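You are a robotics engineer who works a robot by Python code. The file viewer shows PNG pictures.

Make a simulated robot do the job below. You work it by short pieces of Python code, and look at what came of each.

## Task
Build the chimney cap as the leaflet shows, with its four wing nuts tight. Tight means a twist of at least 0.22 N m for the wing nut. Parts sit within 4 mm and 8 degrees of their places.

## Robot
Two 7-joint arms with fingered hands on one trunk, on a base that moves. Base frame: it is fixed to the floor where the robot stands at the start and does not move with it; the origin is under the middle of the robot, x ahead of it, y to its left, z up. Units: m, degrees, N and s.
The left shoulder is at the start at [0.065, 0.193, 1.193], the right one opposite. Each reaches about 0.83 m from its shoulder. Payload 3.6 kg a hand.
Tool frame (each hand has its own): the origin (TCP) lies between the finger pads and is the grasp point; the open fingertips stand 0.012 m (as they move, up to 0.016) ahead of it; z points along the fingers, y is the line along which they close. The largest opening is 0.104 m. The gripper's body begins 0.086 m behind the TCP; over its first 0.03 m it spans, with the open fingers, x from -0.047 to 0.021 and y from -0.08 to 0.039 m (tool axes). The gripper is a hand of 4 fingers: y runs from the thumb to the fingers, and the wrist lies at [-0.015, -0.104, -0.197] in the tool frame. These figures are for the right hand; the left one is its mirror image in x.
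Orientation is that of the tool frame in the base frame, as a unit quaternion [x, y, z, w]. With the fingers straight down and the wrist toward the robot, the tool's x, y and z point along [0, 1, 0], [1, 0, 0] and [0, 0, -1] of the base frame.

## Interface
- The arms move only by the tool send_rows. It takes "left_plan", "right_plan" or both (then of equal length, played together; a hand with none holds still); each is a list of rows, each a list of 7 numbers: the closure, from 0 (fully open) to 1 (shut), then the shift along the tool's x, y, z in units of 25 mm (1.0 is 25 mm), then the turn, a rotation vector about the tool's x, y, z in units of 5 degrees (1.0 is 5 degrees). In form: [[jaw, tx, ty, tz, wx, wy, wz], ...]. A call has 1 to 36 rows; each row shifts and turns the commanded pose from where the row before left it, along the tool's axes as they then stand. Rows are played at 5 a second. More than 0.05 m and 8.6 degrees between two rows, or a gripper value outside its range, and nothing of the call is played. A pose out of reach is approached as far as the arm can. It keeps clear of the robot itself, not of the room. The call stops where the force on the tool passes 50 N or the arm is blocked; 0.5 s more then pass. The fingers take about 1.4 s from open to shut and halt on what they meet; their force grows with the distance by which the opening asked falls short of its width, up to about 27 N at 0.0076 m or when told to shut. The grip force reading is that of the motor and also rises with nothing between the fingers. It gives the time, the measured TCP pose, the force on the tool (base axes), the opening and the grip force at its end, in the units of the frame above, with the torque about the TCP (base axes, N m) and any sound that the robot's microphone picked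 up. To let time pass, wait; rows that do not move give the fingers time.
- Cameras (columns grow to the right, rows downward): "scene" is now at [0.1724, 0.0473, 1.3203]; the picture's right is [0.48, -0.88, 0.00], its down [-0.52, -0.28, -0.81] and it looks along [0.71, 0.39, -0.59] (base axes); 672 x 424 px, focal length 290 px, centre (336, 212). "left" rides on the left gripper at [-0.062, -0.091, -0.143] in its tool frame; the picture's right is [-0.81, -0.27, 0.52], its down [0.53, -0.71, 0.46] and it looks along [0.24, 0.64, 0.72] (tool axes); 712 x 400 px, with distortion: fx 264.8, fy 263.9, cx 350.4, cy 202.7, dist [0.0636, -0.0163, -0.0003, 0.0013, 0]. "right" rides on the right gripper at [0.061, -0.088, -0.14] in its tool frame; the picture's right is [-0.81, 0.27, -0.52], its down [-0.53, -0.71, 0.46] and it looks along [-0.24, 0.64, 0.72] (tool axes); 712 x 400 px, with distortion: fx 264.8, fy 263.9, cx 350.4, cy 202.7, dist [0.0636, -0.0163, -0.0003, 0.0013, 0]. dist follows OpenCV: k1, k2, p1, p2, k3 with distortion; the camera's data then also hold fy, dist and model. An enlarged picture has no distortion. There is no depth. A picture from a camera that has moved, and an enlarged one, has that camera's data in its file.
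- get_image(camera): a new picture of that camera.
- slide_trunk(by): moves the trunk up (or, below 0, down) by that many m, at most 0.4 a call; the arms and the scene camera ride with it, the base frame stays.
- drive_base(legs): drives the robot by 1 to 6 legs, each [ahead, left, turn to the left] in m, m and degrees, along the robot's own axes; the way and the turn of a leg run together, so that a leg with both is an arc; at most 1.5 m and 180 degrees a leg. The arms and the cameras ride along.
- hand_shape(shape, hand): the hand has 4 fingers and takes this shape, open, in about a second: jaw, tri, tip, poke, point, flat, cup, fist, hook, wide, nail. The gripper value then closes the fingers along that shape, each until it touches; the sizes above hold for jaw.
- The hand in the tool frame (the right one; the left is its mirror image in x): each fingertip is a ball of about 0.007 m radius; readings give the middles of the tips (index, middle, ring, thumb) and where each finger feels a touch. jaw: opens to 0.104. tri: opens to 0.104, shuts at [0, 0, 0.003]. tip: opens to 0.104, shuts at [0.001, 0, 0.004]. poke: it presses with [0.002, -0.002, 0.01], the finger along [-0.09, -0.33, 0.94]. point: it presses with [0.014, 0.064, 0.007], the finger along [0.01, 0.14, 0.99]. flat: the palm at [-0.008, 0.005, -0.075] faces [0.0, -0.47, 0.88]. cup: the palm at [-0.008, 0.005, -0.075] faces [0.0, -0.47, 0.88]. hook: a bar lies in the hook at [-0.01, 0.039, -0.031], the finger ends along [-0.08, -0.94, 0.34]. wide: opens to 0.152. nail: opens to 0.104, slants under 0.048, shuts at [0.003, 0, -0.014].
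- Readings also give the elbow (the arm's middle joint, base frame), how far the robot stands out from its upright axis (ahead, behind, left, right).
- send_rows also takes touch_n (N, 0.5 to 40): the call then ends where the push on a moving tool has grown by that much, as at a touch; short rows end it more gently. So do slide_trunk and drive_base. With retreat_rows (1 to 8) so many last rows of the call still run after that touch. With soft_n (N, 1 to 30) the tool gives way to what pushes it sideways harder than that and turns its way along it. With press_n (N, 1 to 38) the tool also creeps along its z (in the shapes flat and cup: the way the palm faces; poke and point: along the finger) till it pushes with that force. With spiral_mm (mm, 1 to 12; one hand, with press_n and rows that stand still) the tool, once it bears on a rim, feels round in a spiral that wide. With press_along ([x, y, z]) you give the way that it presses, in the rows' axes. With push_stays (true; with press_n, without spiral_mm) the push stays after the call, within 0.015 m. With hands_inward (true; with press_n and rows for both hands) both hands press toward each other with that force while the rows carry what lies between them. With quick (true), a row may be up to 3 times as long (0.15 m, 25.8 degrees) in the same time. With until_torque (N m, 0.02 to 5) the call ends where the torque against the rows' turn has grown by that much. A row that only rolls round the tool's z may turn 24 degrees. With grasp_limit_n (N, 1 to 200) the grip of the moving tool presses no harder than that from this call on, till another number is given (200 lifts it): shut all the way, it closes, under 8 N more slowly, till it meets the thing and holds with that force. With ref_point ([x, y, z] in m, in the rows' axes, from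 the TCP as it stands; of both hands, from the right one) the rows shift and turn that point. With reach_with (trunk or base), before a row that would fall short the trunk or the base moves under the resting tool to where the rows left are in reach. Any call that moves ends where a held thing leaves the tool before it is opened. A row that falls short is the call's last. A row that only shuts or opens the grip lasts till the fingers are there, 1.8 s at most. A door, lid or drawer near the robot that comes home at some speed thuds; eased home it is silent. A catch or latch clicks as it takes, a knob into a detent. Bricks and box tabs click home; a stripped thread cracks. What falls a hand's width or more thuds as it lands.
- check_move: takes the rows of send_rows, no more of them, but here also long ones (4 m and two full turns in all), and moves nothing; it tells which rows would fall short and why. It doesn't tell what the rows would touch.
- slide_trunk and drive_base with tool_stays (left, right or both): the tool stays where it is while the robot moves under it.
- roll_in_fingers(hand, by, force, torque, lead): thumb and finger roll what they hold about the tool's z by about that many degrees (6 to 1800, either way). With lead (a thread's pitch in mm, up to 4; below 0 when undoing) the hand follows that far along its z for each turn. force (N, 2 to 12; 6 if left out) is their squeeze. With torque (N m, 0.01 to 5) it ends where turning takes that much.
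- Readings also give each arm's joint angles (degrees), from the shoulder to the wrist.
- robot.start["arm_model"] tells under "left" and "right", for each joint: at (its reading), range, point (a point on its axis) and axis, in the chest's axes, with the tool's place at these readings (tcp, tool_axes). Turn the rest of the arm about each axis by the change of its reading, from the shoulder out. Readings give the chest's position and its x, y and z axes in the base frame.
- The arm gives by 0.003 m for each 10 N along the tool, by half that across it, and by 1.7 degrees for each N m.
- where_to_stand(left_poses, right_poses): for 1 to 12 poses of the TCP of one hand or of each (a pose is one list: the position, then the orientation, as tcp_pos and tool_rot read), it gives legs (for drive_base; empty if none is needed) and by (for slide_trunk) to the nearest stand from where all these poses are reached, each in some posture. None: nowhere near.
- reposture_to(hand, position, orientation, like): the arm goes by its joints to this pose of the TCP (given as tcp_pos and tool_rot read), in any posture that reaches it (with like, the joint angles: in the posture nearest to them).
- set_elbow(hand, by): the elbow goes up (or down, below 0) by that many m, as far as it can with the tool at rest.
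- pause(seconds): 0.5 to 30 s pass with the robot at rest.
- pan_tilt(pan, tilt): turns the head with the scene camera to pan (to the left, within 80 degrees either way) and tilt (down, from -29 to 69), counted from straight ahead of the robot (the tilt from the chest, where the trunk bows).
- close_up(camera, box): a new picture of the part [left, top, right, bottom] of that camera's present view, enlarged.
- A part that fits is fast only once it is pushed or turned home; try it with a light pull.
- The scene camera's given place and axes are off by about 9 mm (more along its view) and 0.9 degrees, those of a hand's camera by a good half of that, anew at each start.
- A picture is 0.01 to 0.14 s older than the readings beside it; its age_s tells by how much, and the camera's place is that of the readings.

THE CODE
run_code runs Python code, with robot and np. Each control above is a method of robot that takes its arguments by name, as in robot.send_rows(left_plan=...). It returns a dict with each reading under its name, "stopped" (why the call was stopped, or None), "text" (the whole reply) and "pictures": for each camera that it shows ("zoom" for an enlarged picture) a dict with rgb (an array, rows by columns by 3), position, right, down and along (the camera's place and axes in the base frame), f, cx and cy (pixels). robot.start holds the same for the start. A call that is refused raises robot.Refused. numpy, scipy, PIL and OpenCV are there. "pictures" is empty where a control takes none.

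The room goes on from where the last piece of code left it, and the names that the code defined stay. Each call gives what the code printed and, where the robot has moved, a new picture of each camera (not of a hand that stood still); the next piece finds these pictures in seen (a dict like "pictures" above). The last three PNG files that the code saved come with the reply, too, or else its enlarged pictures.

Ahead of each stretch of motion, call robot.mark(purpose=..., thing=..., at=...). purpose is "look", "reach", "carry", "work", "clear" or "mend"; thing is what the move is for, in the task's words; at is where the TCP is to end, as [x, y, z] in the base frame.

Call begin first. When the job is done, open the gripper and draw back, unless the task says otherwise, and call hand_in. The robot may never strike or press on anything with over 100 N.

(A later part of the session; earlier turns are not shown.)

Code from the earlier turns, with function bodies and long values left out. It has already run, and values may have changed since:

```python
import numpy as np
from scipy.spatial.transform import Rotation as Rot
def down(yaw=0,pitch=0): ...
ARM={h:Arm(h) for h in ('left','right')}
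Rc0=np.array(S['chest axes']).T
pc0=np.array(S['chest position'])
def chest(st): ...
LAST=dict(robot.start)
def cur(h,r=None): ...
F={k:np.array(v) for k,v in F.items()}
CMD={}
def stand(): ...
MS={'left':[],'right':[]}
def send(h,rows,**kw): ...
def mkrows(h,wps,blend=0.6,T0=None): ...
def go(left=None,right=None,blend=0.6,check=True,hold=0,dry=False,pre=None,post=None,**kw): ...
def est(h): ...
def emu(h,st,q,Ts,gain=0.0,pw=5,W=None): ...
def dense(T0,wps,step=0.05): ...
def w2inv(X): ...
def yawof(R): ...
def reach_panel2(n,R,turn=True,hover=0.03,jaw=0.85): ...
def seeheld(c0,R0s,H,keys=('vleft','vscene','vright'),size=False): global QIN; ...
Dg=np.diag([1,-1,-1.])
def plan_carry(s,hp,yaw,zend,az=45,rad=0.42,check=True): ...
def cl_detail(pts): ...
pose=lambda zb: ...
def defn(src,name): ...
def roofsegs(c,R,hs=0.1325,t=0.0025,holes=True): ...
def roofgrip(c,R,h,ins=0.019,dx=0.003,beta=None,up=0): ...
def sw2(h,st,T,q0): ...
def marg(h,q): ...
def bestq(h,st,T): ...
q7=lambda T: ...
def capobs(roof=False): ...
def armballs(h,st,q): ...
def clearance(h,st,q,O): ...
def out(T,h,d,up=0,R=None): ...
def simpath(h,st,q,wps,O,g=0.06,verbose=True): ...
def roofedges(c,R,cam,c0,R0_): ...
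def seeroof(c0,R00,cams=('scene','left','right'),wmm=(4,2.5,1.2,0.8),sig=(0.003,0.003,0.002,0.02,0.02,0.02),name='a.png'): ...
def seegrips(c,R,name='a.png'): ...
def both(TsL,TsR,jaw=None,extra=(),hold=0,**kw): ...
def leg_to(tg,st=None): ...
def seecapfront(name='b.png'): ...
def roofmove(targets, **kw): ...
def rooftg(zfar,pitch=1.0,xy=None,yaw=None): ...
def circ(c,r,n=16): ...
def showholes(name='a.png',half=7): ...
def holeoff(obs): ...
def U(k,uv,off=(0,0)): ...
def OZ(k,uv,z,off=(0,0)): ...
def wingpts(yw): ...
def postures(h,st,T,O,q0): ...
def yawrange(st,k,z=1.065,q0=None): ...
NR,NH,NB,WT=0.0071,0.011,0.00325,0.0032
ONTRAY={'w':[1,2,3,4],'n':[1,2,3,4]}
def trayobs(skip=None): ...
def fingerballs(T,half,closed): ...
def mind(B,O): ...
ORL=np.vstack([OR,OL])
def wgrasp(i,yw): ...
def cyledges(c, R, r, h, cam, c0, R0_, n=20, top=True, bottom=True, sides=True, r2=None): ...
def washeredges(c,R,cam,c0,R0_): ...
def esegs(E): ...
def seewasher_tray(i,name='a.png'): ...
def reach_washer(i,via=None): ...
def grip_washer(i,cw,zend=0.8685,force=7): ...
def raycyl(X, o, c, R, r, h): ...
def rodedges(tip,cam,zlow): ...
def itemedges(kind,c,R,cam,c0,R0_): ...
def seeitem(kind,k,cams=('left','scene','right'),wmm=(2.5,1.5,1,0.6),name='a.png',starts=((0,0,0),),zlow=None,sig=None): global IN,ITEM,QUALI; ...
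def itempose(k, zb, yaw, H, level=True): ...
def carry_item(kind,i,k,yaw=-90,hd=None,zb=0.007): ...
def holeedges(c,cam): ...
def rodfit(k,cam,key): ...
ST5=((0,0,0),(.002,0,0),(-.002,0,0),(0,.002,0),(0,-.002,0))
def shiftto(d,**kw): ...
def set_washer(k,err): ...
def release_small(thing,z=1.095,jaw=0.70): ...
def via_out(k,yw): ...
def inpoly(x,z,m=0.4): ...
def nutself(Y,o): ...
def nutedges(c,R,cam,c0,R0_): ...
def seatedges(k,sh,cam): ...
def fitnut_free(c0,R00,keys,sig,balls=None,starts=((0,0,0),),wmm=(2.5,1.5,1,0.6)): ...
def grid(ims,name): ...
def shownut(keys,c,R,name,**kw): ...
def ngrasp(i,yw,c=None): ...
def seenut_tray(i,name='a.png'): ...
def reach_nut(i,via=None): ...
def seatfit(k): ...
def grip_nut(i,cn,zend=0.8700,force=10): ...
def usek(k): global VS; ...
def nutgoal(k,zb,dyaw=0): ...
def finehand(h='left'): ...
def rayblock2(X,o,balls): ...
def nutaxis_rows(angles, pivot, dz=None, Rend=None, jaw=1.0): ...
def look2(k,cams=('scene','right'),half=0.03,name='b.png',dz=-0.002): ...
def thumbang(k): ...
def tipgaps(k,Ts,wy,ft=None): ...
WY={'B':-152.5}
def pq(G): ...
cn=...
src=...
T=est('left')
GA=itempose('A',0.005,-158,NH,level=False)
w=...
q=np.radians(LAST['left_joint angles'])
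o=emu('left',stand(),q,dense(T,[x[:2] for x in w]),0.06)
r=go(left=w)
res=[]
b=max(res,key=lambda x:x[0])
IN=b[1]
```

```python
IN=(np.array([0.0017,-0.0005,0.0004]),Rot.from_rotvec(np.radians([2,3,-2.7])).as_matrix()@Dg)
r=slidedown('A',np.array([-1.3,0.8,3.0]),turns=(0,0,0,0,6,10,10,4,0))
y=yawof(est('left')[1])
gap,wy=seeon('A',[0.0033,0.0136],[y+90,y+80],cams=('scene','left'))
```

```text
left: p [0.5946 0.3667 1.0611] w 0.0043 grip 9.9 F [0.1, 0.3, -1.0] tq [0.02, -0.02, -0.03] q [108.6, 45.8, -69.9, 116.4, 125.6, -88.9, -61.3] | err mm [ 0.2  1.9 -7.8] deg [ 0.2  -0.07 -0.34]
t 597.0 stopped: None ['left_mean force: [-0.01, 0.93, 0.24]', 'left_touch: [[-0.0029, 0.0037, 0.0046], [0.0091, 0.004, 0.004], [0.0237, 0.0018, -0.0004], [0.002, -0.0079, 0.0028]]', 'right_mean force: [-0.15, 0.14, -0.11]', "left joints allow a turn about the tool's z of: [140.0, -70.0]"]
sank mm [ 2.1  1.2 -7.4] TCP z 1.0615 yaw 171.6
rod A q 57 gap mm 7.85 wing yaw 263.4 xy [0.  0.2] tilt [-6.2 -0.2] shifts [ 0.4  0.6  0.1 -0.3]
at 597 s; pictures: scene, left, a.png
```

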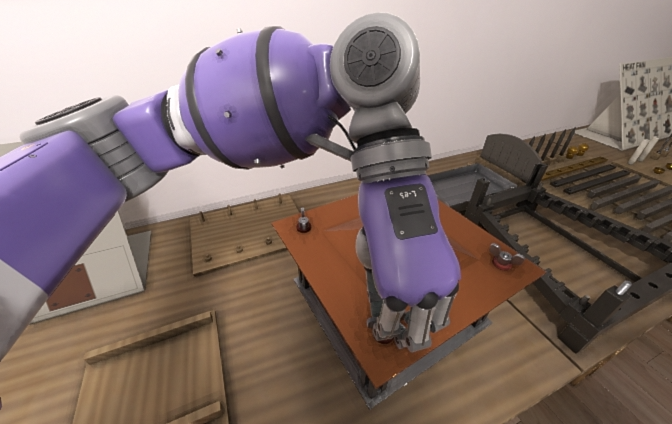

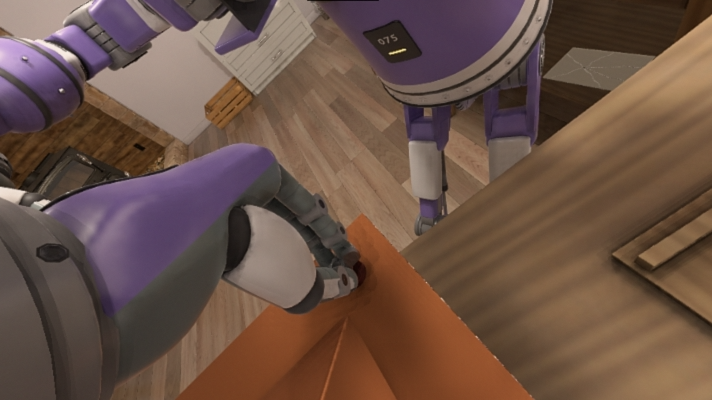

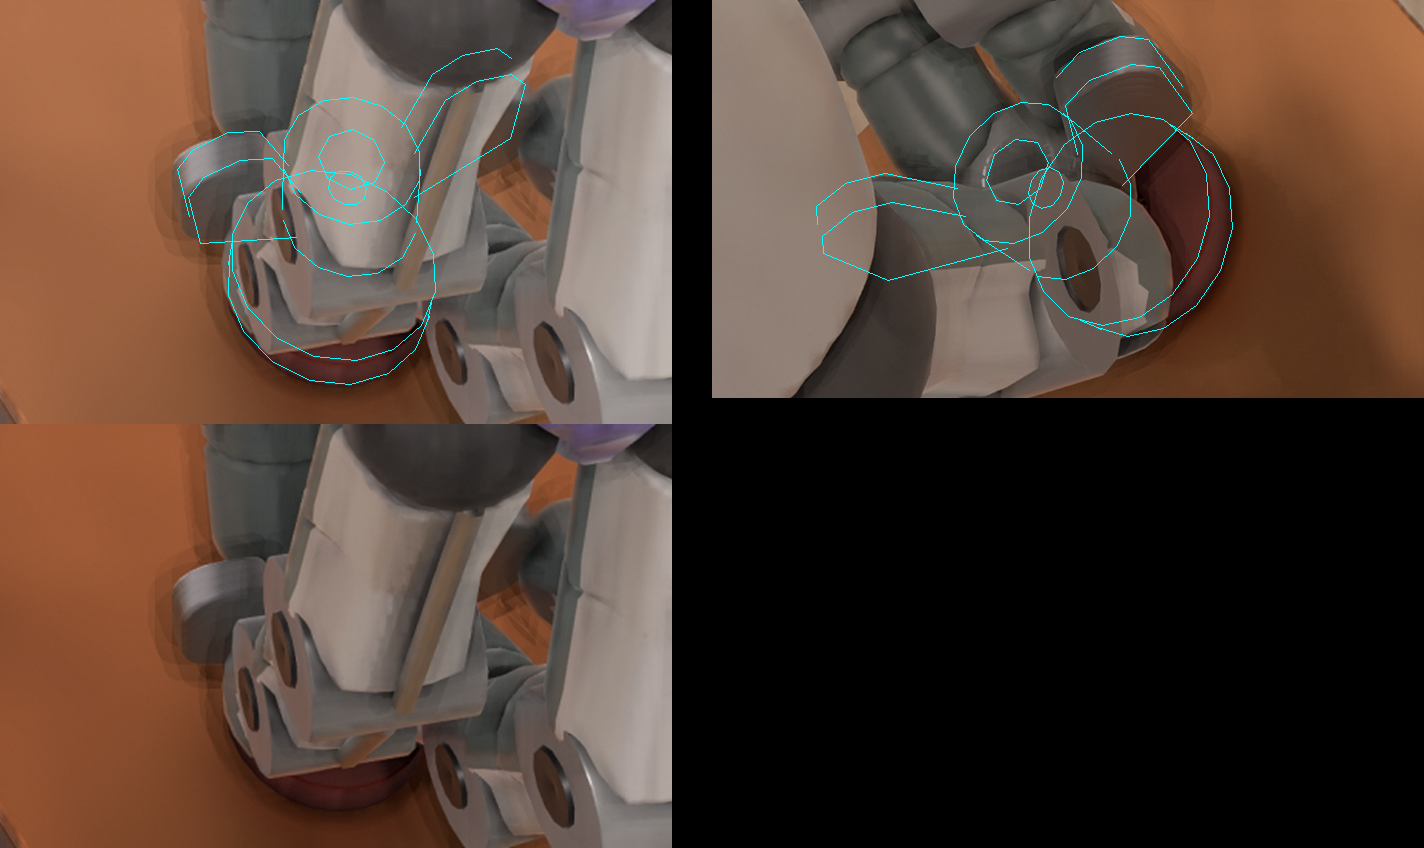

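```python
T=est('left');robot.mark(purpose='work',thing='wing nut',at=(T[0]-[0,0,0.005]).tolist());CMD['left']=T
r=send('left',[[1.0,0,0,0,0,0,a/5] for a in (0,0,0,3,5,5,3,0)],press_n=3,ref_point=[0.0017,-0.0005,0.0])
print((est('left')[0]-T[0])*1000,est('left')[0],yawof(est('left')[1]))
y=yawof(est('left')[1])
gap,wy=seeon('A',[0.0033],[y+90,y+80],cams=('scene','left'))
```

```text
left: p [0.5964 0.3666 1.0579] w 0.0043 grip 9.5 F [1.7, 2.1, 2.9] tq [0.01, 0.03, 0.04] q [107.6, 40.3, -69.7, 112.1, 127.0, -97.8, -72.8] | err mm [ 1.2 -0.1 -3.6] deg [  0.15   0.27 -15.56]
t 598.8 stopped: None ['left_touch: [[-0.0026, 0.0035, 0.0033], [0.0082, 0.0028, 0.004], [0.0229, -0.0007, -0.0008], [0.0022, -0.0078, 0.0025]]', "left joints allow a turn about the tool's z of: [120.0, -90.0]"]
[ 1.5214  0.3772 -3.6096] [0.5967 0.3671 1.0579] 155.88747508464422
rod A q 9 gap mm 2.9 wing yaw 250.1 xy [0. 0.] tilt [-0.1 -0.1] shifts [-1.1 -0.1  0.   0. ]
at 599 s; pictures: scene, left, a.png
```

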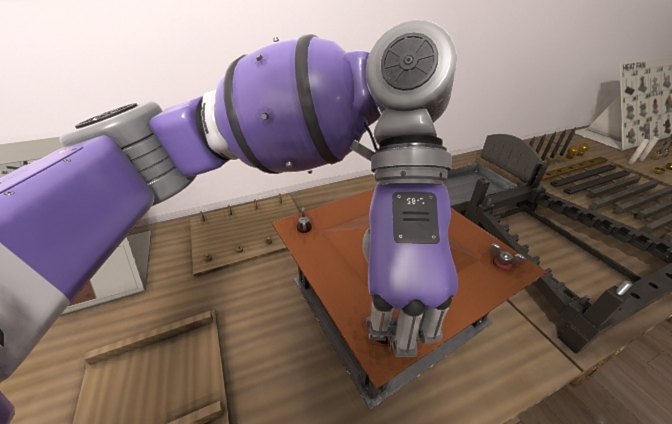

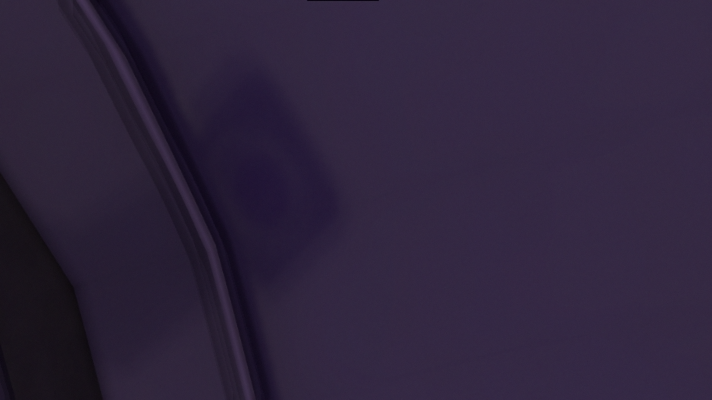

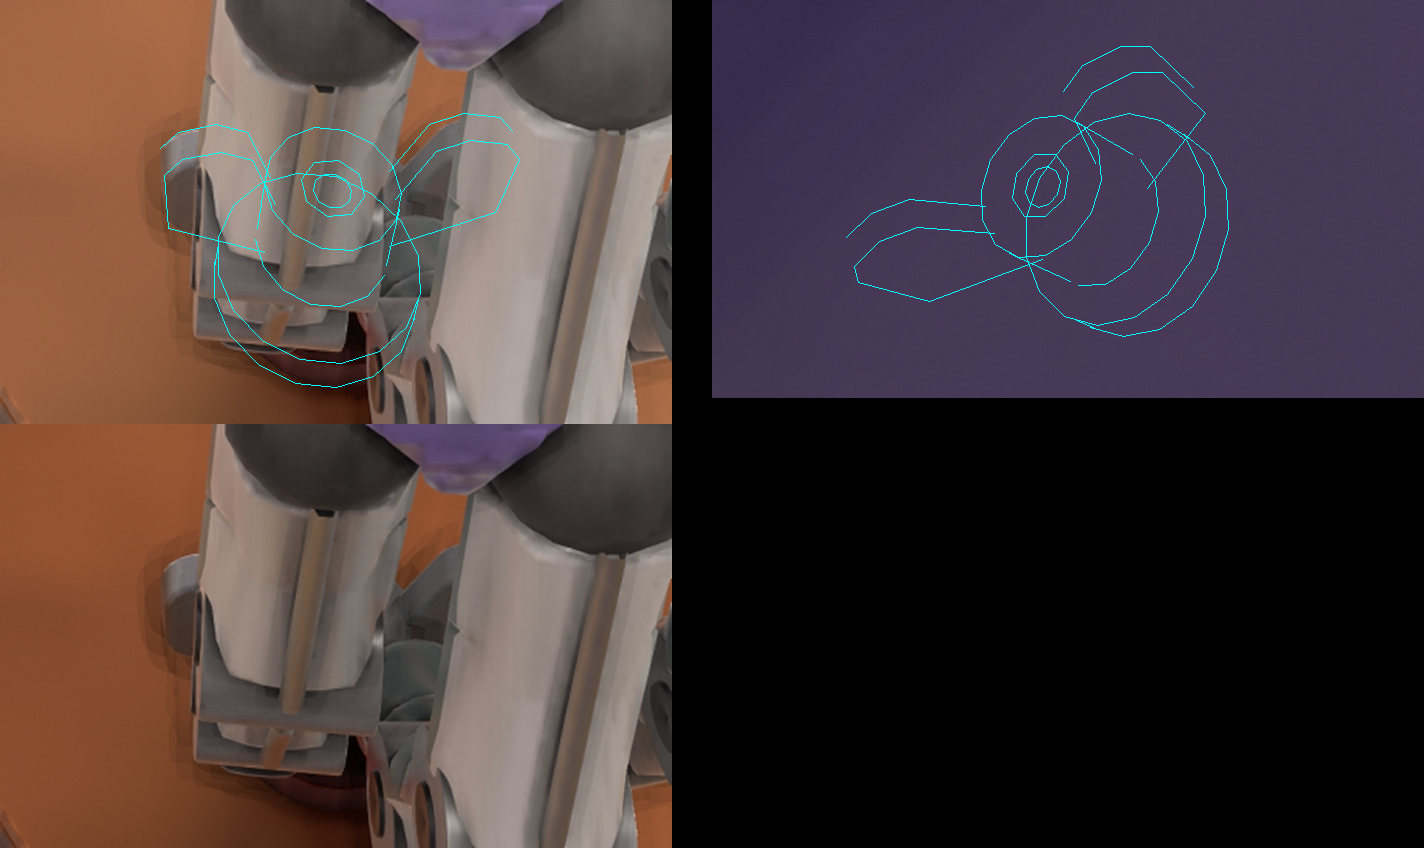

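```python
T=est('left');robot.mark(purpose='work',thing='wing nut',at=T[0].tolist());CMD['left']=T
r=send('left',[[0.55,0,0,0,0,0,0]])
gap,wy=seeon('A',[0.0033,0.005],[250,240],cams=('scene',))
```

```text
left: p [0.5965 0.3668 1.0581] w 0.0449 grip 0.1 F [0.1, -0.1, 0.4] tq [0.01, 0.0, 0.02] q [107.7, 40.4, -69.7, 112.2, 127.0, -97.8, -72.8] | err mm [-0.2 -0.3  0.2] deg [-0.14  0.01  0.03]
t 601.2 stopped: None ['left_mean force: [-0.04, -0.08, 0.12]', 'right_mean force: [-0.14, 0.02, -0.1]', "left joints allow a turn about the tool's z of: [120.0, -90.0]"]
rod A q 9 gap mm 5.82 wing yaw 261.8 xy [0. 0.] tilt [ 0.1 -0.1] shifts [-2.9  0.1]
at 601 s; pictures: scene, left, a.png
```

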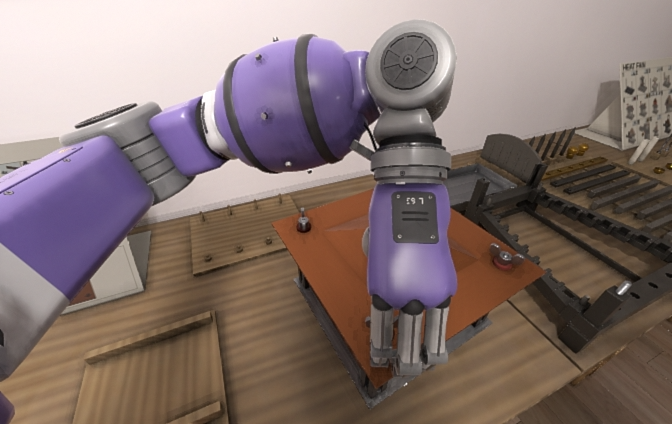

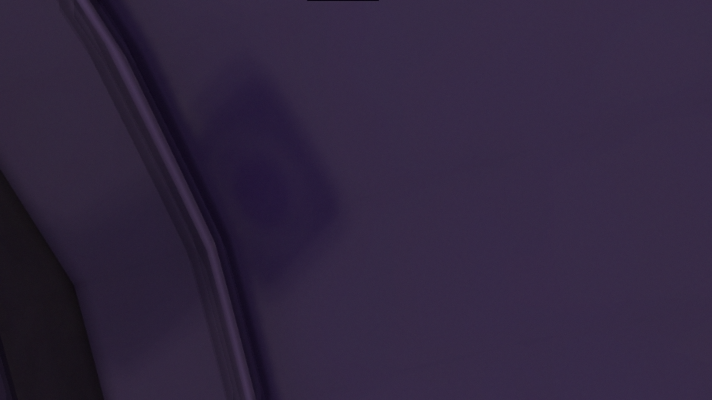

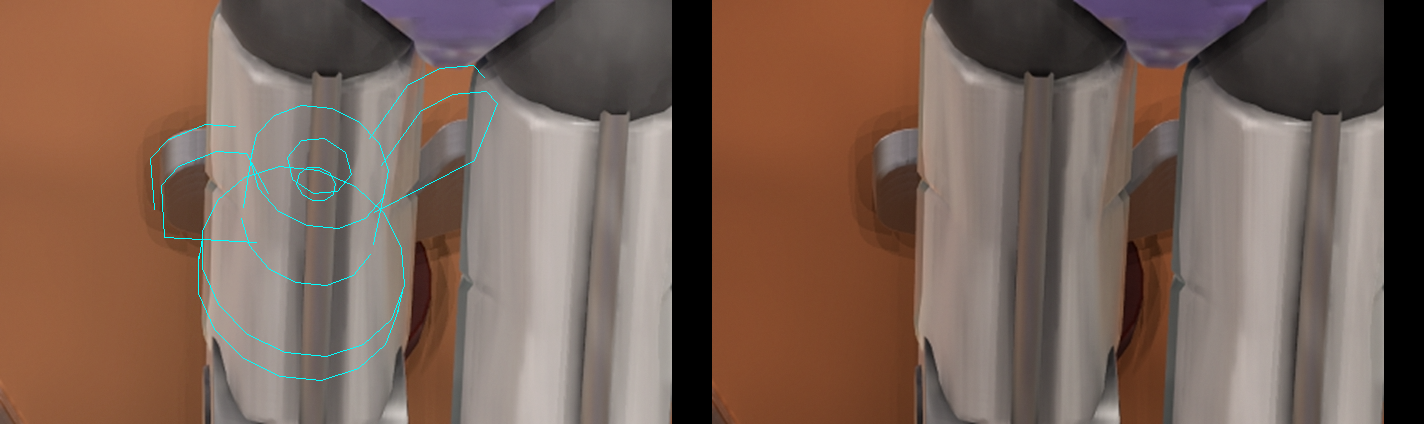

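```python
r=spin('A',0.0034,248,yaw_end=-165,off=(0.0008,0.0015))
a=thumbang('A')[0]
gap,wy=seeon('A',[-0.0004,0.001,0.003],[a-32,a-50,a-15],cams=('scene','left'))
```

```text
thumb at -16 first touch -80 end -1610 36 every row is in reach
left fingertips at the last pose, as n
left: p [0.578  0.3468 1.0547] w 0.0482 grip 0.1 F [4.5, 3.0, -0.6] tq [-0.01, -0.05, 0.1] q [107.2, 47.9, -69.9, 122.0, 116.7, -76.3, -41.5] | err mm [28.2 -6.4 -3.1] deg [-0.48 -0.06 -2.5 ]
t 619.1 stopped: stopped in row 34 (left hand): the force on the tool changed by as much as was asked; the commanded pose now lies on the row's line, as far along as the tool got ['left_touch: [-, -, -, [0.0032, -0.0269, 0.0022]]', "left joints allow a turn about the tool's z of: [160.0, -50.0]", "stopped in row 34 (left hand): the force on the tool changed by as much as was asked; the commanded pose now lies on the row's line, as far along as the tool got"]
(np.float64(-40.45569009834496), np.float64(0.019809671533803683), np.float64(1.0517962225374466)) -167.44366226755818 [0.0024, -0.0327, 0.0035]
rod A q 205 gap mm -0.42 wing yaw -66.2 xy [-0.   0.1] tilt [-1.2  0.1] shifts [-0.1  0.1 -1.5 -0. ]
at 619 s; pictures: scene, left, a.png
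```

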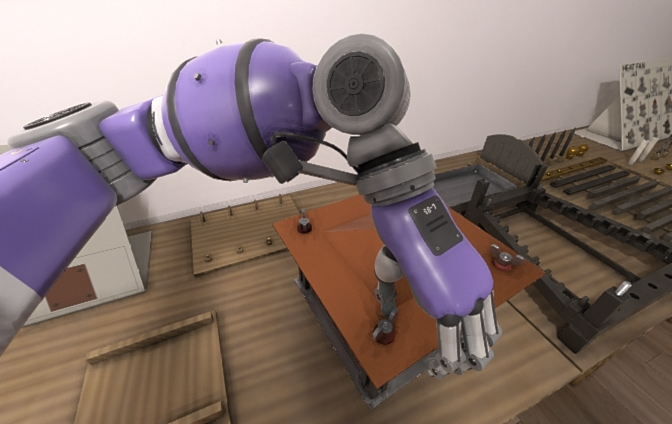

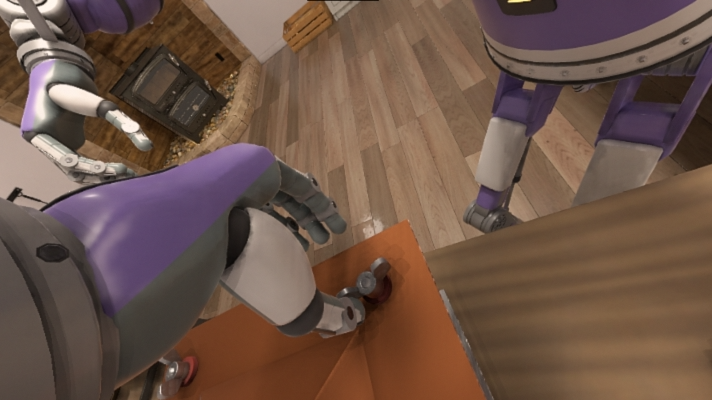

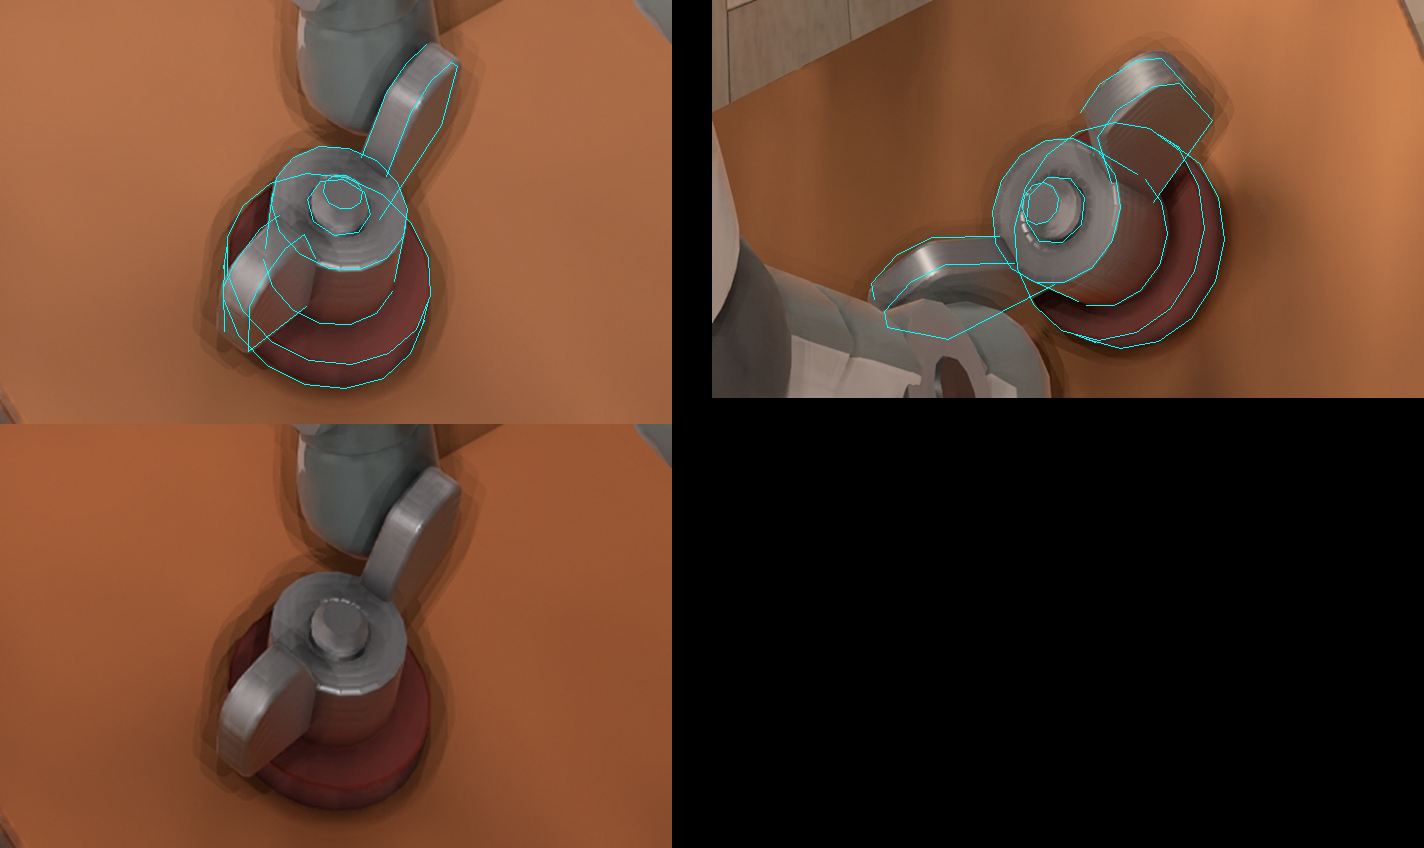

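```python
WY['A']=wy
qR=np.radians(LAST['right_joint angles']);print(WY)
def rpose(k,yaw,z=1.053,c=-0.0125,off=(0,0)):
    R=down(yaw);return np.r_[w2inv(F[k+'tip'])[:2]+off,z]-R@[c,0,0],R
for k in 'ABCD':
    print(k)
    for yw in range(150,-181,-30):
        q=np.radians([111,50,-75,100,-90,75,0.]);q[6]=np.clip(np.radians(yw-10),-2.9,2.9)
        print('  ',yw,postures('right',stand(),rpose(k,yw),ORL,q))
```

```text
{'B': -152.5, 'C': np.float64(6.272475171494673), 'D': np.float64(-17.873619287070465), 'A': np.float64(-66.19687210668741)}
A
   150 (18, np.float64(0.021), [143, -5, -112, 81, -29, 96, 50])
   120 (27, np.float64(0.021), [143, 4, -112, 89, -25, 80, 74])
   90 (26, np.float64(0.022), [144, 14, -112, 102, -27, 60, 100])
   60 (28, np.float64(0.022), [142, 23, -106, 115, -48, 44, 142])
   30 None
   0 (11, np.float64(0.021), [156, 17, -111, 133, -106, 43, -104])
   -30 (13, np.float64(0.021), [153, 8, -104, 131, -105, 67, -72])
   -60 (22, np.float64(0.02), [145, -1, -96, 122, -98, 93, -50])
   -90 (14, np.float64(0.02), [146, -9, -99, 110, -83, 101, -30])
   -120 (9, np.float64(0.02), [150, -14, -105, 96, -65, 102, -13])
   -150 (8, np.float64(0.02), [149, -15, -110, 85, -50, 105, 5])
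   -180 (10, np.float64(0.02), [147, -13, -114, 80, -36, 103, 25])
B
   150 None
   120 (10, np.float64(0.022), [139, -2, -135, 47, -17, 105, 41])
   90 (27, np.float64(0.021), [137, 14, -119, 63, -25, 88, 75])
   60 (31, np.float64(0.02), [113, 27, -74, 81, -64, 84, 122])
   30 (26, np.float64(0.019), [144, 32, -118, 97, -45, 44, 142])
   0 (15, np.float64(0.019), [132, 37, -100, 109, -91, 51, -157])
   -30 (30, np.float64(0.019), [116, 31, -79, 114, -117, 81, -120])
   -60 (30, np.float64(0.019), [135, 22, -100, 110, -112, 85, -83])
   -90 (24, np.float64(0.02), [143, 10, -110, 99, -97, 91, -58])
   -120 (20, np.float64(0.021), [149, -3, -123, 83, -75, 93, -42])
   -150 (13, np.float64(0.022), [147, -10, -131, 65, -57, 102, -28])
   -180 (5, np.float64(0.023), [143, -14, -141, 48, -37, 110, -13])
C
   150 None
   120 None
   90 None
   60 None
   30 (18, np.float64(0.018), [123, -5, -92, 42, -60, 64, 139])
   0 (2, np.float64(0.019), [123, 1, -90, 62, -90, 57, -170])
   -30 (20, np.float64(0.02), [123, -3, -90, 65, -111, 68, -130])
   -60 (9, np.float64(0.022), [125, -14, -93, 53, -115, 81, -104])
   -90 None
   -120 None
   -150 None
   -180 None
D
   150 None
   120 None
   90 None
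   60 (13, np.float64(0.02), [123, -10, -88, 63, -60, 66, 135])
   30 None
   0 (16, np.float64(0.022), [126, -7, -90, 87, -106, 63, -132])
   -30 (8, np.float64(0.022), [129, -15, -91, 83, -113, 79, -100])
   -60 None
   -90 None
   -120 None
   -150 None
   -180 None
at 619 s; pictures: none, as the robot has not moved
```

```python
import time
O=np.array(ORL);O2=O[O[:,2]+O[:,3]<1.05]
def stroke(st,k,y0,maxa=220):
    q=np.radians([111,40,-80,100,-90,75,0.]);best=None
    for q7 in (-120,-40,40,120):
        q[6]=np.radians(q7);o=sw2('right',st,rpose(k,y0),q)
        if o:
            qq=max(o,key=lambda x:marg('right',x))
            if best is None or marg('right',qq)>marg('right',best): best=qq
    if best is None or marg('right',best)<6: return None
    o=emu('right',st,best,[rpose(k,y0-a) for a in range(10,maxa+1,10)],0.06);n=0
    for x in o:
        if x[1]>1e-3 or marg('right',x[0])<6: break
        n+=10
    return n,round(marg('right',best)),int(np.degrees(best[6]))
t0=time.time();s0=stand()
for hd in (-35,-20,-5,10):
    st=(s0[0],s0[1],hd);print('hd',hd)
    for k in 'ABCD':
        y=(WY[k]-90+180)%180
        print('  ',k,[(round(yy),stroke(st,k,yy)) for yy in (y,y-180)])
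print(time.time()-t0)
```

```text
hd -35
   A [(24, None), (-156, (120, 17, 17))]
   B [(118, (80, 19, 57)), (-62, (60, 20, -71))]
   C [(96, None), (-84, (30, 25, -73))]
   D [(72, (20, 37, 131)), (-108, None)]
hd -20
   A [(24, None), (-156, (100, 16, 27))]
   B [(118, (80, 18, 67)), (-62, (20, 9, -71))]
   C [(96, (60, 19, 71)), (-84, (40, 24, -63))]
   D [(72, (20, 36, 135)), (-108, (20, 17, -31))]
hd -5
   A [(24, None), (-156, (110, 15, 39))]
   B [(118, (90, 7, 78)), (-62, None)]
   C [(96, (60, 24, 81)), (-84, (30, 19, -57))]
   D [(72, (10, 29, 142)), (-108, (170, 16, -20))]
hd 10
   A [(24, None), (-156, None)]
   B [(118, (50, 23, 55)), (-62, None)]
   C [(96, (60, 18, 89)), (-84, None)]
   D [(72, (10, 24, 148)), (-108, (190, 10, -11))]
11.28817868232727
at 619 s; pictures: none, as the robot has not moved
```

```python
def stroke(st,k,y0,sg=1,maxa=220,mm=6):
    q=np.radians([111,40,-80,100,90*sg,-75*sg,0.]);best=None
    for q7 in (-120,-40,40,120):
        q[6]=np.radians(q7);o=[x for x in sw2('right',st,rpose(k,y0),q) if x[5]*sg<0]
        if o:
            qq=max(o,key=lambda x:marg('right',x))
            if best is None or marg('right',qq)>marg('right',best): best=qq
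    if best is None or marg('right',best)<mm: return None
    o=emu('right',st,best,[rpose(k,y0-a) for a in range(10,maxa+1,10)],0.06);n=0
    for x in o:
        if x[1]>1e-3 or marg('right',x[0])<mm: break
        n+=10
    return n,round(marg('right',best)),np.degrees(best).round().astype(int).tolist()
for hd in (-52.6,-35,-20,-5,10):
    st=(s0[0],s0[1],hd);print('hd',hd)
    for k in 'ABCD':
        y=(WY[k]-90+180)%180
        print('  ',k,[(round(yy),stroke(st,k,yy)) for yy in (y,y-180)])
print(robot.start['right_joint angles'],robot.start['left_joint angles'])
```

```text
hd -52.6
   A [(24, (130, 16, [139, 26, -100, 128, 87, -45, 33])), (-156, None)]
   B [(118, (110, 9, [135, 2, -123, 48, 154, -106, -131])), (-62, (50, 31, [138, 20, -103, 109, 71, -84, 100]))]
   C [(96, None), (-84, None)]
   D [(72, (80, 9, [124, -14, -90, 52, 129, -74, -62])), (-108, None)]
hd -35
   A [(24, None), (-156, (140, 12, [147, 6, -113, 100, 133, -103, -158]))]
   B [(118, (100, 17, [140, 34, -121, 75, 146, -98, -119])), (-62, (30, 20, [137, 44, -102, 124, 68, -94, 105]))]
   C [(96, None), (-84, (30, 25, [136, 2, -113, 64, 82, -90, 107]))]
   D [(72, (160, 37, [123, 14, -90, 78, 123, -67, -48])), (-108, None)]
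hd -20
   A [(24, None), (-156, (120, 16, [154, 22, -123, 113, 137, -97, -153]))]
   B [(118, (140, 18, [150, 58, -128, 90, 142, -97, -113])), (-62, (10, 9, [143, 66, -107, 135, 68, -100, 107]))]
   C [(96, (90, 17, [129, 27, -113, 40, 146, -98, -104])), (-84, (40, 24, [143, 24, -122, 83, 84, -91, 117]))]
   D [(72, (140, 48, [120, 37, -85, 94, 115, -67, -37])), (-108, (20, 17, [149, -6, -129, 75, 117, -98, 148]))]
hd -5
   A [(24, None), (-156, (110, 15, [155, 44, -124, 125, 134, -100, -141]))]
   B [(118, (110, 7, [162, 86, -128, 100, 131, -108, -101])), (-62, None)]
   C [(96, (190, 22, [138, 56, -116, 63, 141, -93, -97])), (-84, (30, 18, [149, 47, -126, 98, 79, -97, 122]))]
   D [(72, (140, 36, [133, 60, -101, 108, 120, -59, -36])), (-108, (10, 13, [152, 16, -131, 92, 114, -99, 159]))]
hd 10
   A [(24, None), (-156, None)]
   B [(118, (60, 21, [65, 122, -54, 105, 143, -94, -122])), (-62, None)]
   C [(96, (160, 18, [152, 82, -121, 75, 131, -97, -90])), (-84, None)]
   D [(72, (60, 26, [142, 84, -107, 118, 115, -65, -32])), (-108, None)]
[128.9, 22.8, -71.3, 135.6, -100.0, 111.6, -72.8] [47.3, 96.6, 13.0, 104.8, 95.4, -85.6, 16.3]
at 619 s; pictures: none, as the robot has not moved
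```

```python
T=est('left');a=np.radians(thumbang('A')[0]+70);b=0.005*np.array([np.cos(a),np.sin(a),0]);PK=(np.array([0.80,0.60,1.12]),down(-100))
w=[(T[0]+b+[0,0,0.003],T[1],0.2),(T[0]+b+[0,0,0.045],T[1],0.6),(np.array([0.68,0.46,1.125]),down(-138),0.95),(PK[0],PK[1],0.9)]
q=np.radians(LAST['left_joint angles']);o=emu('left',stand(),q,dense(T,[x[:2] for x in w]),0.06)
print([round(marg('left',x[0])) for x in o],[round(float(clearance('left',stand(),x[0],ORL)[0]),3) for x in o],np.degrees(o[-1][0]).round())
robot.mark(purpose='clear',thing='wing nut',at=PK[0].tolist())
r=go(left=w,blend=0.4)
for k in 'ABCD': gap,WY[k]=seeon(k,[-0.0004],[WY[k]],cams=('scene',) if k=='A' else ('scene','right'),name=('a.png' if k=='D' else 'b.png'))
```

```text
[22, 25, 19, 16, 15, 15, 17, 19, 23] [0.039, 0.068, 0.058, 0.073, 0.106, 0.113, 0.122, 0.138, 0.158] [111. 117. -62. 121. 128. -80. -39.]
left: p [0.7987 0.5971 1.1201] w 0.0463 grip 0.1 F [-0.5, 0.1, -0.1] tq [-0.01, -0.04, 0.02] q [112.6, 116.5, -64.7, 122.0, 126.6, -79.9, -38.1] | err mm [-1.3 -2.9  0.1] deg [ 0.34 -0.03 -0.55]
t 622.2 stopped: None ["left joints allow a turn about the tool's z of: [70.0, -60.0]"]
rod A q 123 gap mm -0.47 wing yaw -66.4 xy [-0.   0.1] tilt [-2.1 -0.4] shifts [ 0. -0.]
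rod B q 235 gap mm -0.44 wing yaw -151.6 xy [-0.   0.1] tilt [-1.5 -1.4] shifts [ 0.1  0.  -0.3 -0.6]
rod C q 203 gap mm -0.44 wing yaw 5.2 xy [-0.2  0. ] tilt [-0.6 -0.5] shifts [-0.1  0.1 -0.2 -0.5]
rod D q 226 gap mm -0.37 wing yaw -16.4 xy [-0.   0.1] tilt [ 0.1 -1.3] shifts [ 0.   0.  -0.2 -0.4]
at 622 s; pictures: scene, left, b.png, a.png
```

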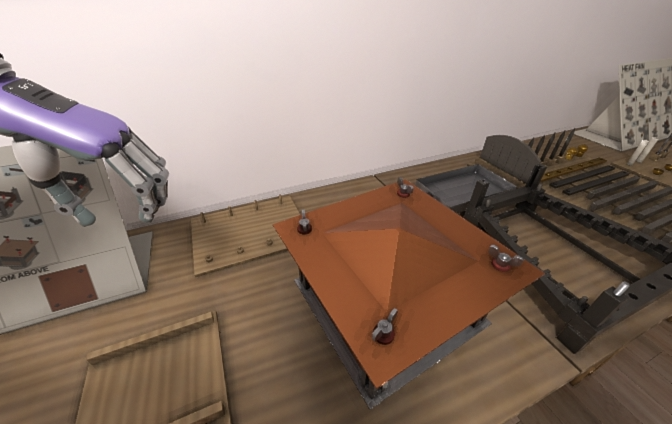

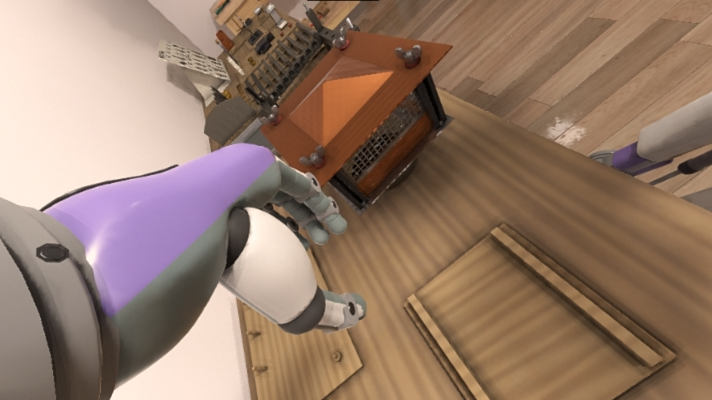

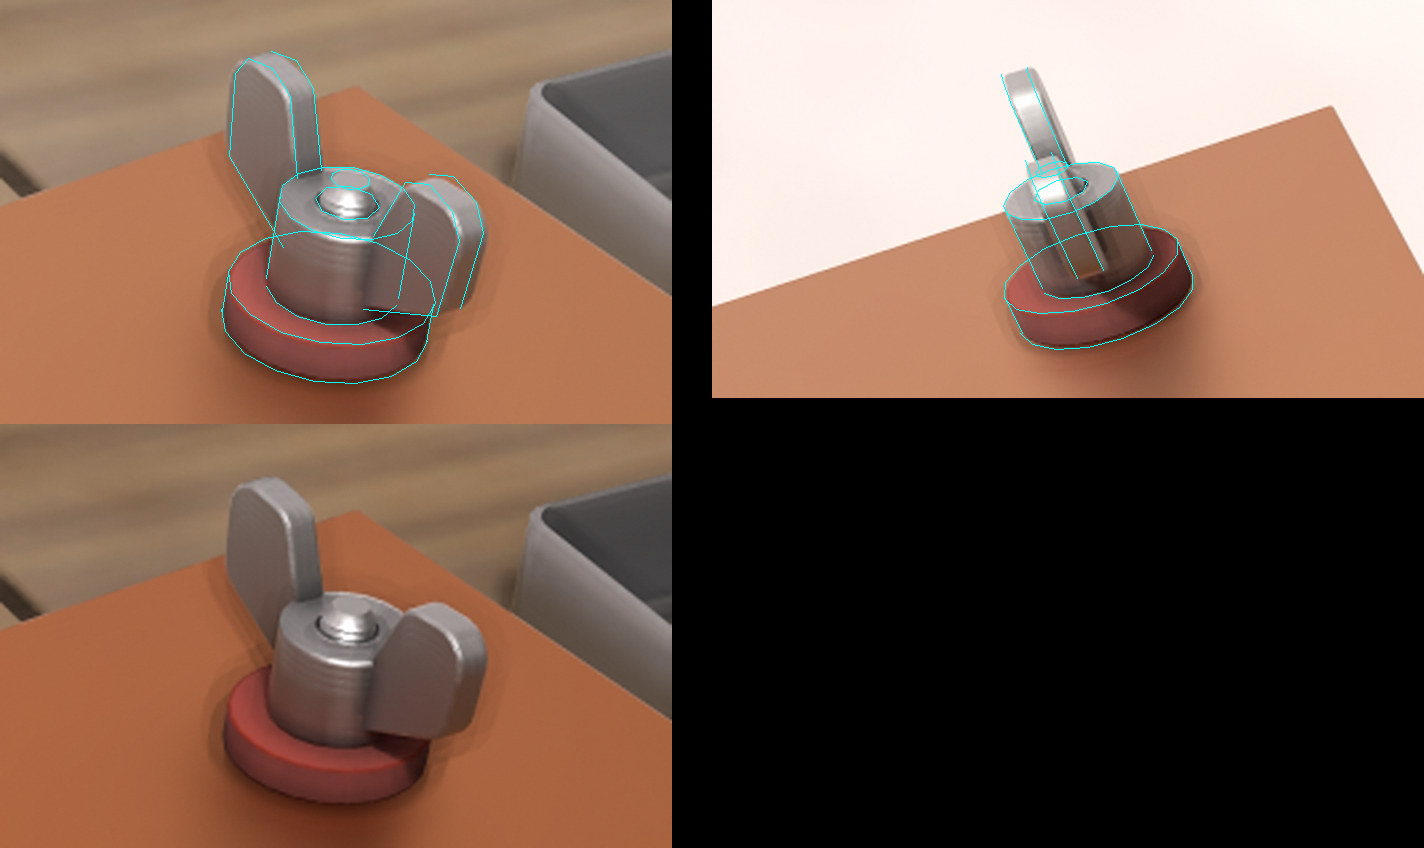

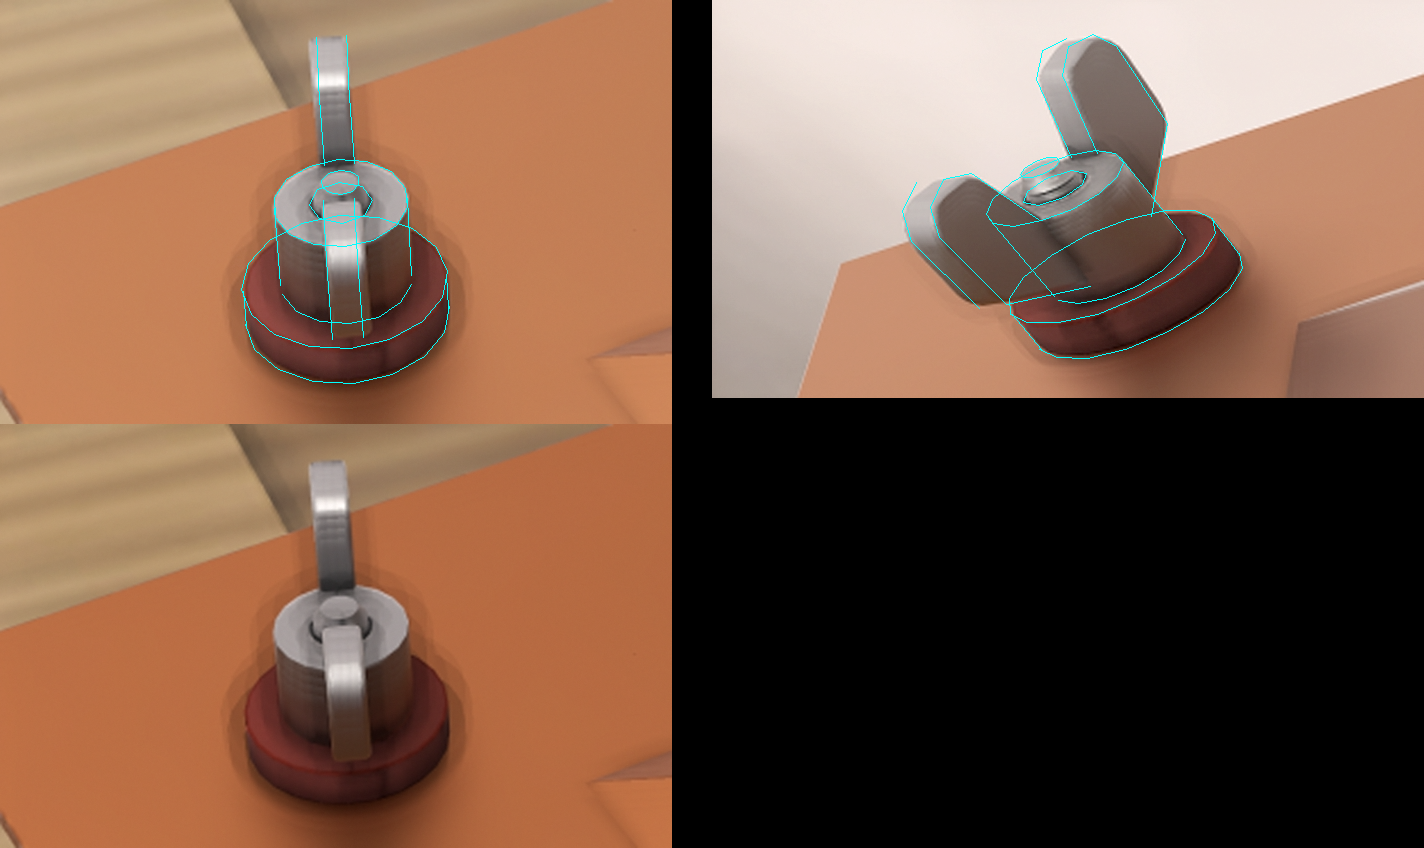

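```python
print(LAST['right_shape'],LAST['right_fingertips'],len(MS['right']))
st=stand();qR=np.radians(LAST['right_joint angles']);pc,Rc=chest(st);a=ARM['right']
y0=(WY['B']-90)%180-6;G=rpose('B',y0);Gp=(G[0]+[0,0,0.075],G[1])
o=[x for x in sw2('right',st,Gp,np.radians([135,2,-123,48,154,-106,-131]))]
for x in o[::3]: print(np.degrees(x).round(),round(marg('right',x)),round(float(clearance('right',st,x,ORL)[0]),3))
qT=max(o,key=lambda x:marg('right',x));print('target',np.degrees(qT).round())
for s in np.linspace(0,1,11):
    q=qR+(qT-qR)*s;x,R_,pts,axs=a.fk(q);B=armballs('right',st,q);print((Rc@x+pc).round(3),(Rc@R_)[:,2].round(2),'lowest',(B[:,2]-B[:,3]).min().round(3),np.round(clearance('right',st,q,ORL)[0],3))
```

```text
jaw [[0.0061, 0.02, 0.004], [-0.0093, 0.0193, 0.0044], [-0.0283, 0.0197, -0.0001], [-0.0001, -0.0195, 0.0026]] 10
[ 141.    2. -121.   43.  158. -113. -125.] 2 0.084
[ 142.    1. -125.   43.  161. -112. -127.] 3 0.084
target [ 142.    1. -125.   43.  161. -112. -127.]
[0.385 0.104 1.111] [ 0.41  0.53 -0.74] lowest 1.116 0.209
[0.466 0.078 1.19 ] [ 0.69  0.65 -0.32] lowest 1.133 0.21
[0.521 0.015 1.252] [0.84 0.53 0.11] lowest 1.135 0.255
[ 0.561 -0.066  1.269] [0.89 0.22 0.39] lowest 1.14 0.267
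[ 0.59  -0.136  1.238] [ 0.88 -0.18  0.43] lowest 1.147 0.257
[ 0.609 -0.17   1.177] [ 0.82 -0.52  0.23] lowest 1.118 0.232
[ 0.617 -0.157  1.111] [ 0.7  -0.7  -0.11] lowest 1.062 0.205
[ 0.616 -0.102  1.064] [ 0.53 -0.7  -0.48] lowest 1.033 0.154
[ 0.613 -0.019  1.052] [ 0.34 -0.53 -0.77] lowest 1.039 0.088
[0.611 0.077 1.076] [ 0.16 -0.28 -0.95] lowest 1.08 0.036
[0.608 0.169 1.128] [ 0. -0. -1.] lowest 1.146 0.084
at 622 s; pictures: none, as the robot has not moved
```

```python
print(pc0,Rc0.round(3),LAST['chest position'],LAST['chest axes'],chest(stand())[0],cur('right')[0])
DZ=LAST['chest position'][2]-chest(stand())[0][2];print(DZ)
def stroke2(st,k,y0,sg,maxa=200,mm=5):
    best=None
    for q7 in (-110,0,110):
        q=np.radians([130,40,-100,95,110*sg,-80*sg,q7]);pc,Rc=chest(st);T=rpose(k,y0);qq,e,_=ARM['right'].ik(Rc.T@(T[0]-pc),Rc.T@T[1],q,it=60)
        if e>1e-3 or qq[5]*sg>0: continue
        x=emu('right',st,qq,[T]*12,0.15)[-1]
        if x[1]<1e-3 and (best is None or marg('right',x[0])>marg('right',best)): best=x[0]
    if best is None or marg('right',best)<mm: return 0,0
    o=emu('right',st,best,[rpose(k,y0-a) for a in range(5,maxa+1,5)],0.08);n=0
    for x in o:
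        if x[1]>1e-3 or marg('right',x[0])<mm: break
        n+=5
    return n,round(marg('right',best))
t0=time.time()
for (x,y) in ((0.321,0.582),(0.25,0.55),(0.25,0.45),(0.30,0.40),(0.22,0.35)):
  for hd in (-25,-12,0,15):
    st=(x,y,hd,DZ);s=f'{x} {y} {hd}:'
    for sg in (1,-1):
        s+='  || '
        for k in 'ABCD':
            yy=(WY[k]-90)%180-5;s+=k+str([stroke2(st,k,v,sg)[0] for v in (yy,yy-180)])+' '
    print(s)
print(time.time()-t0)
```

```text
[ 0.0468 -0.0001  1.201 ] [[ 0.899  0.     0.439]
 [ 0.     1.     0.   ]
 [-0.439  0.     0.899]] [0.3483, 0.5473, 1.2105] [[0.5506, -0.7187, -0.4246], [0.7938, 0.6081, 0.0], [0.2582, -0.3371, 0.9054]] [0.3495 0.5449 1.201 ] [0.3863 0.1039 1.1271]
0.00949999999999962
0.321 0.582 -25:  || A[0, 0] B[180, 15] C[185, 25] D[145, 0]   || A[0, 140] B[85, 20] C[60, 30] D[15, 0] 
0.321 0.582 -12:  || A[0, 0] B[115, 0] C[170, 15] D[130, 10]   || A[0, 120] B[85, 0] C[60, 20] D[10, 5] 
0.321 0.582 0:  || A[0, 0] B[105, 0] C[160, 0] D[110, 0]   || A[0, 100] B[90, 0] C[60, 0] D[5, 0] 
0.321 0.582 15:  || A[0, 0] B[60, 0] C[155, 0] D[45, 0]   || A[0, 0] B[55, 0] C[60, 0] D[10, 0] 
0.25 0.55 -25:  || A[85, 0] B[185, 25] C[0, 10] D[155, 0]   || A[200, 145] B[80, 30] C[0, 10] D[20, 0] 
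0.25 0.55 -12:  || A[0, 0] B[175, 10] C[180, 20] D[145, 0]   || A[0, 135] B[80, 10] C[60, 25] D[10, 0] 
0.25 0.55 0:  || A[0, 0] B[120, 0] C[165, 10] D[125, 0]   || A[0, 130] B[80, 0] C[55, 15] D[10, 0] 
0.25 0.55 15:  || A[0, 0] B[110, 0] C[155, 0] D[110, 0]   || A[0, 0] B[90, 0] C[55, 0] D[5, 0] 
0.25 0.45 -25:  || A[90, 0] B[175, 40] C[0, 5] D[115, 0]   || A[200, 135] B[65, 50] C[0, 5] D[10, 0] 
0.25 0.45 -12:  || A[0, 145] B[100, 15] C[170, 15] D[145, 0]   || A[0, 120] B[60, 20] C[45, 15] D[5, 0] 
0.25 0.45 0:  || A[0, 120] B[80, 0] C[155, 10] D[115, 0]   || A[0, 115] B[60, 0] C[45, 10] D[0, 0] 
0.25 0.45 15:  || A[0, 90] B[65, 0] C[140, 0] D[105, 0]   || A[0, 90] B[65, 0] C[45, 0] D[0, 0] 
0.3 0.4 -25:  || A[0, 150] B[85, 30] C[175, 10] D[105, 0]   || A[0, 125] B[55, 200] C[40, 15] D[0, 0] 
0.3 0.4 -12:  || A[0, 120] B[55, 20] C[155, 15] D[120, 0]   || A[0, 110] B[50, 200] C[35, 15] D[0, 0] 
0.3 0.4 0:  || A[0, 95] B[40, 0] C[140, 10] D[120, 0]   || A[0, 95] B[40, 0] C[35, 10] D[0, 0] 
0.3 0.4 15:  || A[0, 65] B[25, 0] C[130, 0] D[95, 0]   || A[0, 65] B[25, 0] C[35, 0] D[0, 0] 
0.22 0.35 -25:  || A[60, 0] B[180, 45] C[0, 0] D[55, 0]   || A[60, 0] B[50, 50] C[0, 0] D[10, 0] 
0.22 0.35 -12:  || A[85, 0] B[160, 30] C[175, 5] D[105, 0]   || A[110, 125] B[45, 200] C[40, 5] D[0, 0] 
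0.22 0.35 0:  || A[85, 200] B[70, 20] C[160, 5] D[125, 0]   || A[200, 110] B[45, 35] C[35, 5] D[0, 0] 
0.22 0.35 15:  || A[0, 115] B[50, 0] C[140, 0] D[105, 0]   || A[0, 100] B[45, 0] C[30, 0] D[0, 0] 
91.66963481903076
at 622 s; pictures: none, as the robot has not moved
```

```python
HD=-25;s0=stand();stN=(s0[0],s0[1],HD,DZ);st0=(*s0,DZ)
def bestq(st,T,seed):
    pc,Rc=chest(st);qq,e,_=ARM['right'].ik(Rc.T@(T[0]-pc),Rc.T@T[1],np.radians(seed),it=80);x=emu('right',st,qq,[T]*15,0.15)[-1];return x[0],x[1]
for k,yy,seed in (('B',113,[146,50,-126,85,143,-100,-112]),('C',90,[130,25,-110,45,146,-98,-104]),('D',68,[120,30,-85,90,115,-67,-37]),('A',-161,[152,17,-120,110,136,-99,-150])):
    q,e=bestq(stN,rpose(k,yy),seed);o=emu('right',stN,q,[rpose(k,yy-a) for a in range(5,181,5)],0.08)
    print(k,np.degrees(q).round(),round(e,4),[round(marg('right',x[0])) if x[1]<1e-3 else -1 for x in o[1::2]],round(float(min(clearance('right',stN,x[0],O2)[0] for x in o)),3))
G=rpose('B',113);Gp=(G[0]+[0,0,0.06],G[1]);qT,e=bestq(stN,Gp,[146,50,-126,85,143,-100,-112]);print(np.degrees(qT).round(),e)
pc,Rc=chest(st0);qR=np.radians(LAST['right_joint angles'])
for s in np.linspace(0,1,11):
    q=qR+(qT-qR)*s;x,R_,pts,axs=a.fk(q) if False else ARM['right'].fk(q);B=armballs('right',st0,q);print((Rc@x+pc).round(3),(Rc@R_)[:,2].round(2),'lowest',(B[:,2]-B[:,3]).min().round(3),np.round(clearance('right',st0,q,ORL)[0],3))
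```

```text
B [ 127.   56.  -97.   87.  132. -102. -102.] 0.0 [18, 24, 30, 35, 39, 34, 30, 26, 21, 18, 14, 12, 10, 9, 8, 9, 11, 8] 0.024
C [ 119.   21.  -86.   36.  124. -101.  -95.] 0.0 [23, 31, 38, 45, 50, 49, 47, 46, 45, 44, 43, 41, 35, 29, 23, 18, 13, 9] 0.035
D [114.  29. -78.  91. 108. -69. -33.] 0.0 [47, 43, 39, 36, 34, 32, 32, 33, 26, 21, 15, 10, 6, 3, 0, -1, -1, -1] 0.027
A [ 135.   23. -102.  108.  128. -109. -140.] 0.0 [8, 11, 14, 18, 22, 25, 26, 27, 25, 22, 18, 14, 10, 7, 3, -1, -1, -1] 0.035
[ 133.   54.  -95.   84.  136. -108.  -99.] 2.3819200311097706e-05
[0.385 0.104 1.12 ] [ 0.41  0.53 -0.74] lowest 1.125 0.213
[0.441 0.086 1.207] [ 0.71  0.61 -0.35] lowest 1.144 0.235
[0.465 0.034 1.284] [0.86 0.51 0.11] lowest 1.144 0.291
[ 0.466 -0.042  1.327] [0.86 0.21 0.46] lowest 1.145 0.329
[ 0.454 -0.118  1.322] [ 0.77 -0.2   0.61] lowest 1.147 0.343
[ 0.442 -0.172  1.274] [ 0.64 -0.6   0.49] lowest 1.151 0.337
[ 0.434 -0.185  1.202] [ 0.5  -0.85  0.16] lowest 1.149 0.313
[ 0.429 -0.151  1.131] [ 0.39 -0.88 -0.27] lowest 1.097 0.275
[ 0.423 -0.08   1.086] [ 0.28 -0.69 -0.66] lowest 1.072 0.217
[0.409 0.006 1.08 ] [ 0.16 -0.36 -0.92] lowest 1.085 0.183
[0.385 0.083 1.113] [ 0. -0. -1.] lowest 1.131 0.207
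at 622 s; pictures: none, as the robot has not moved
```

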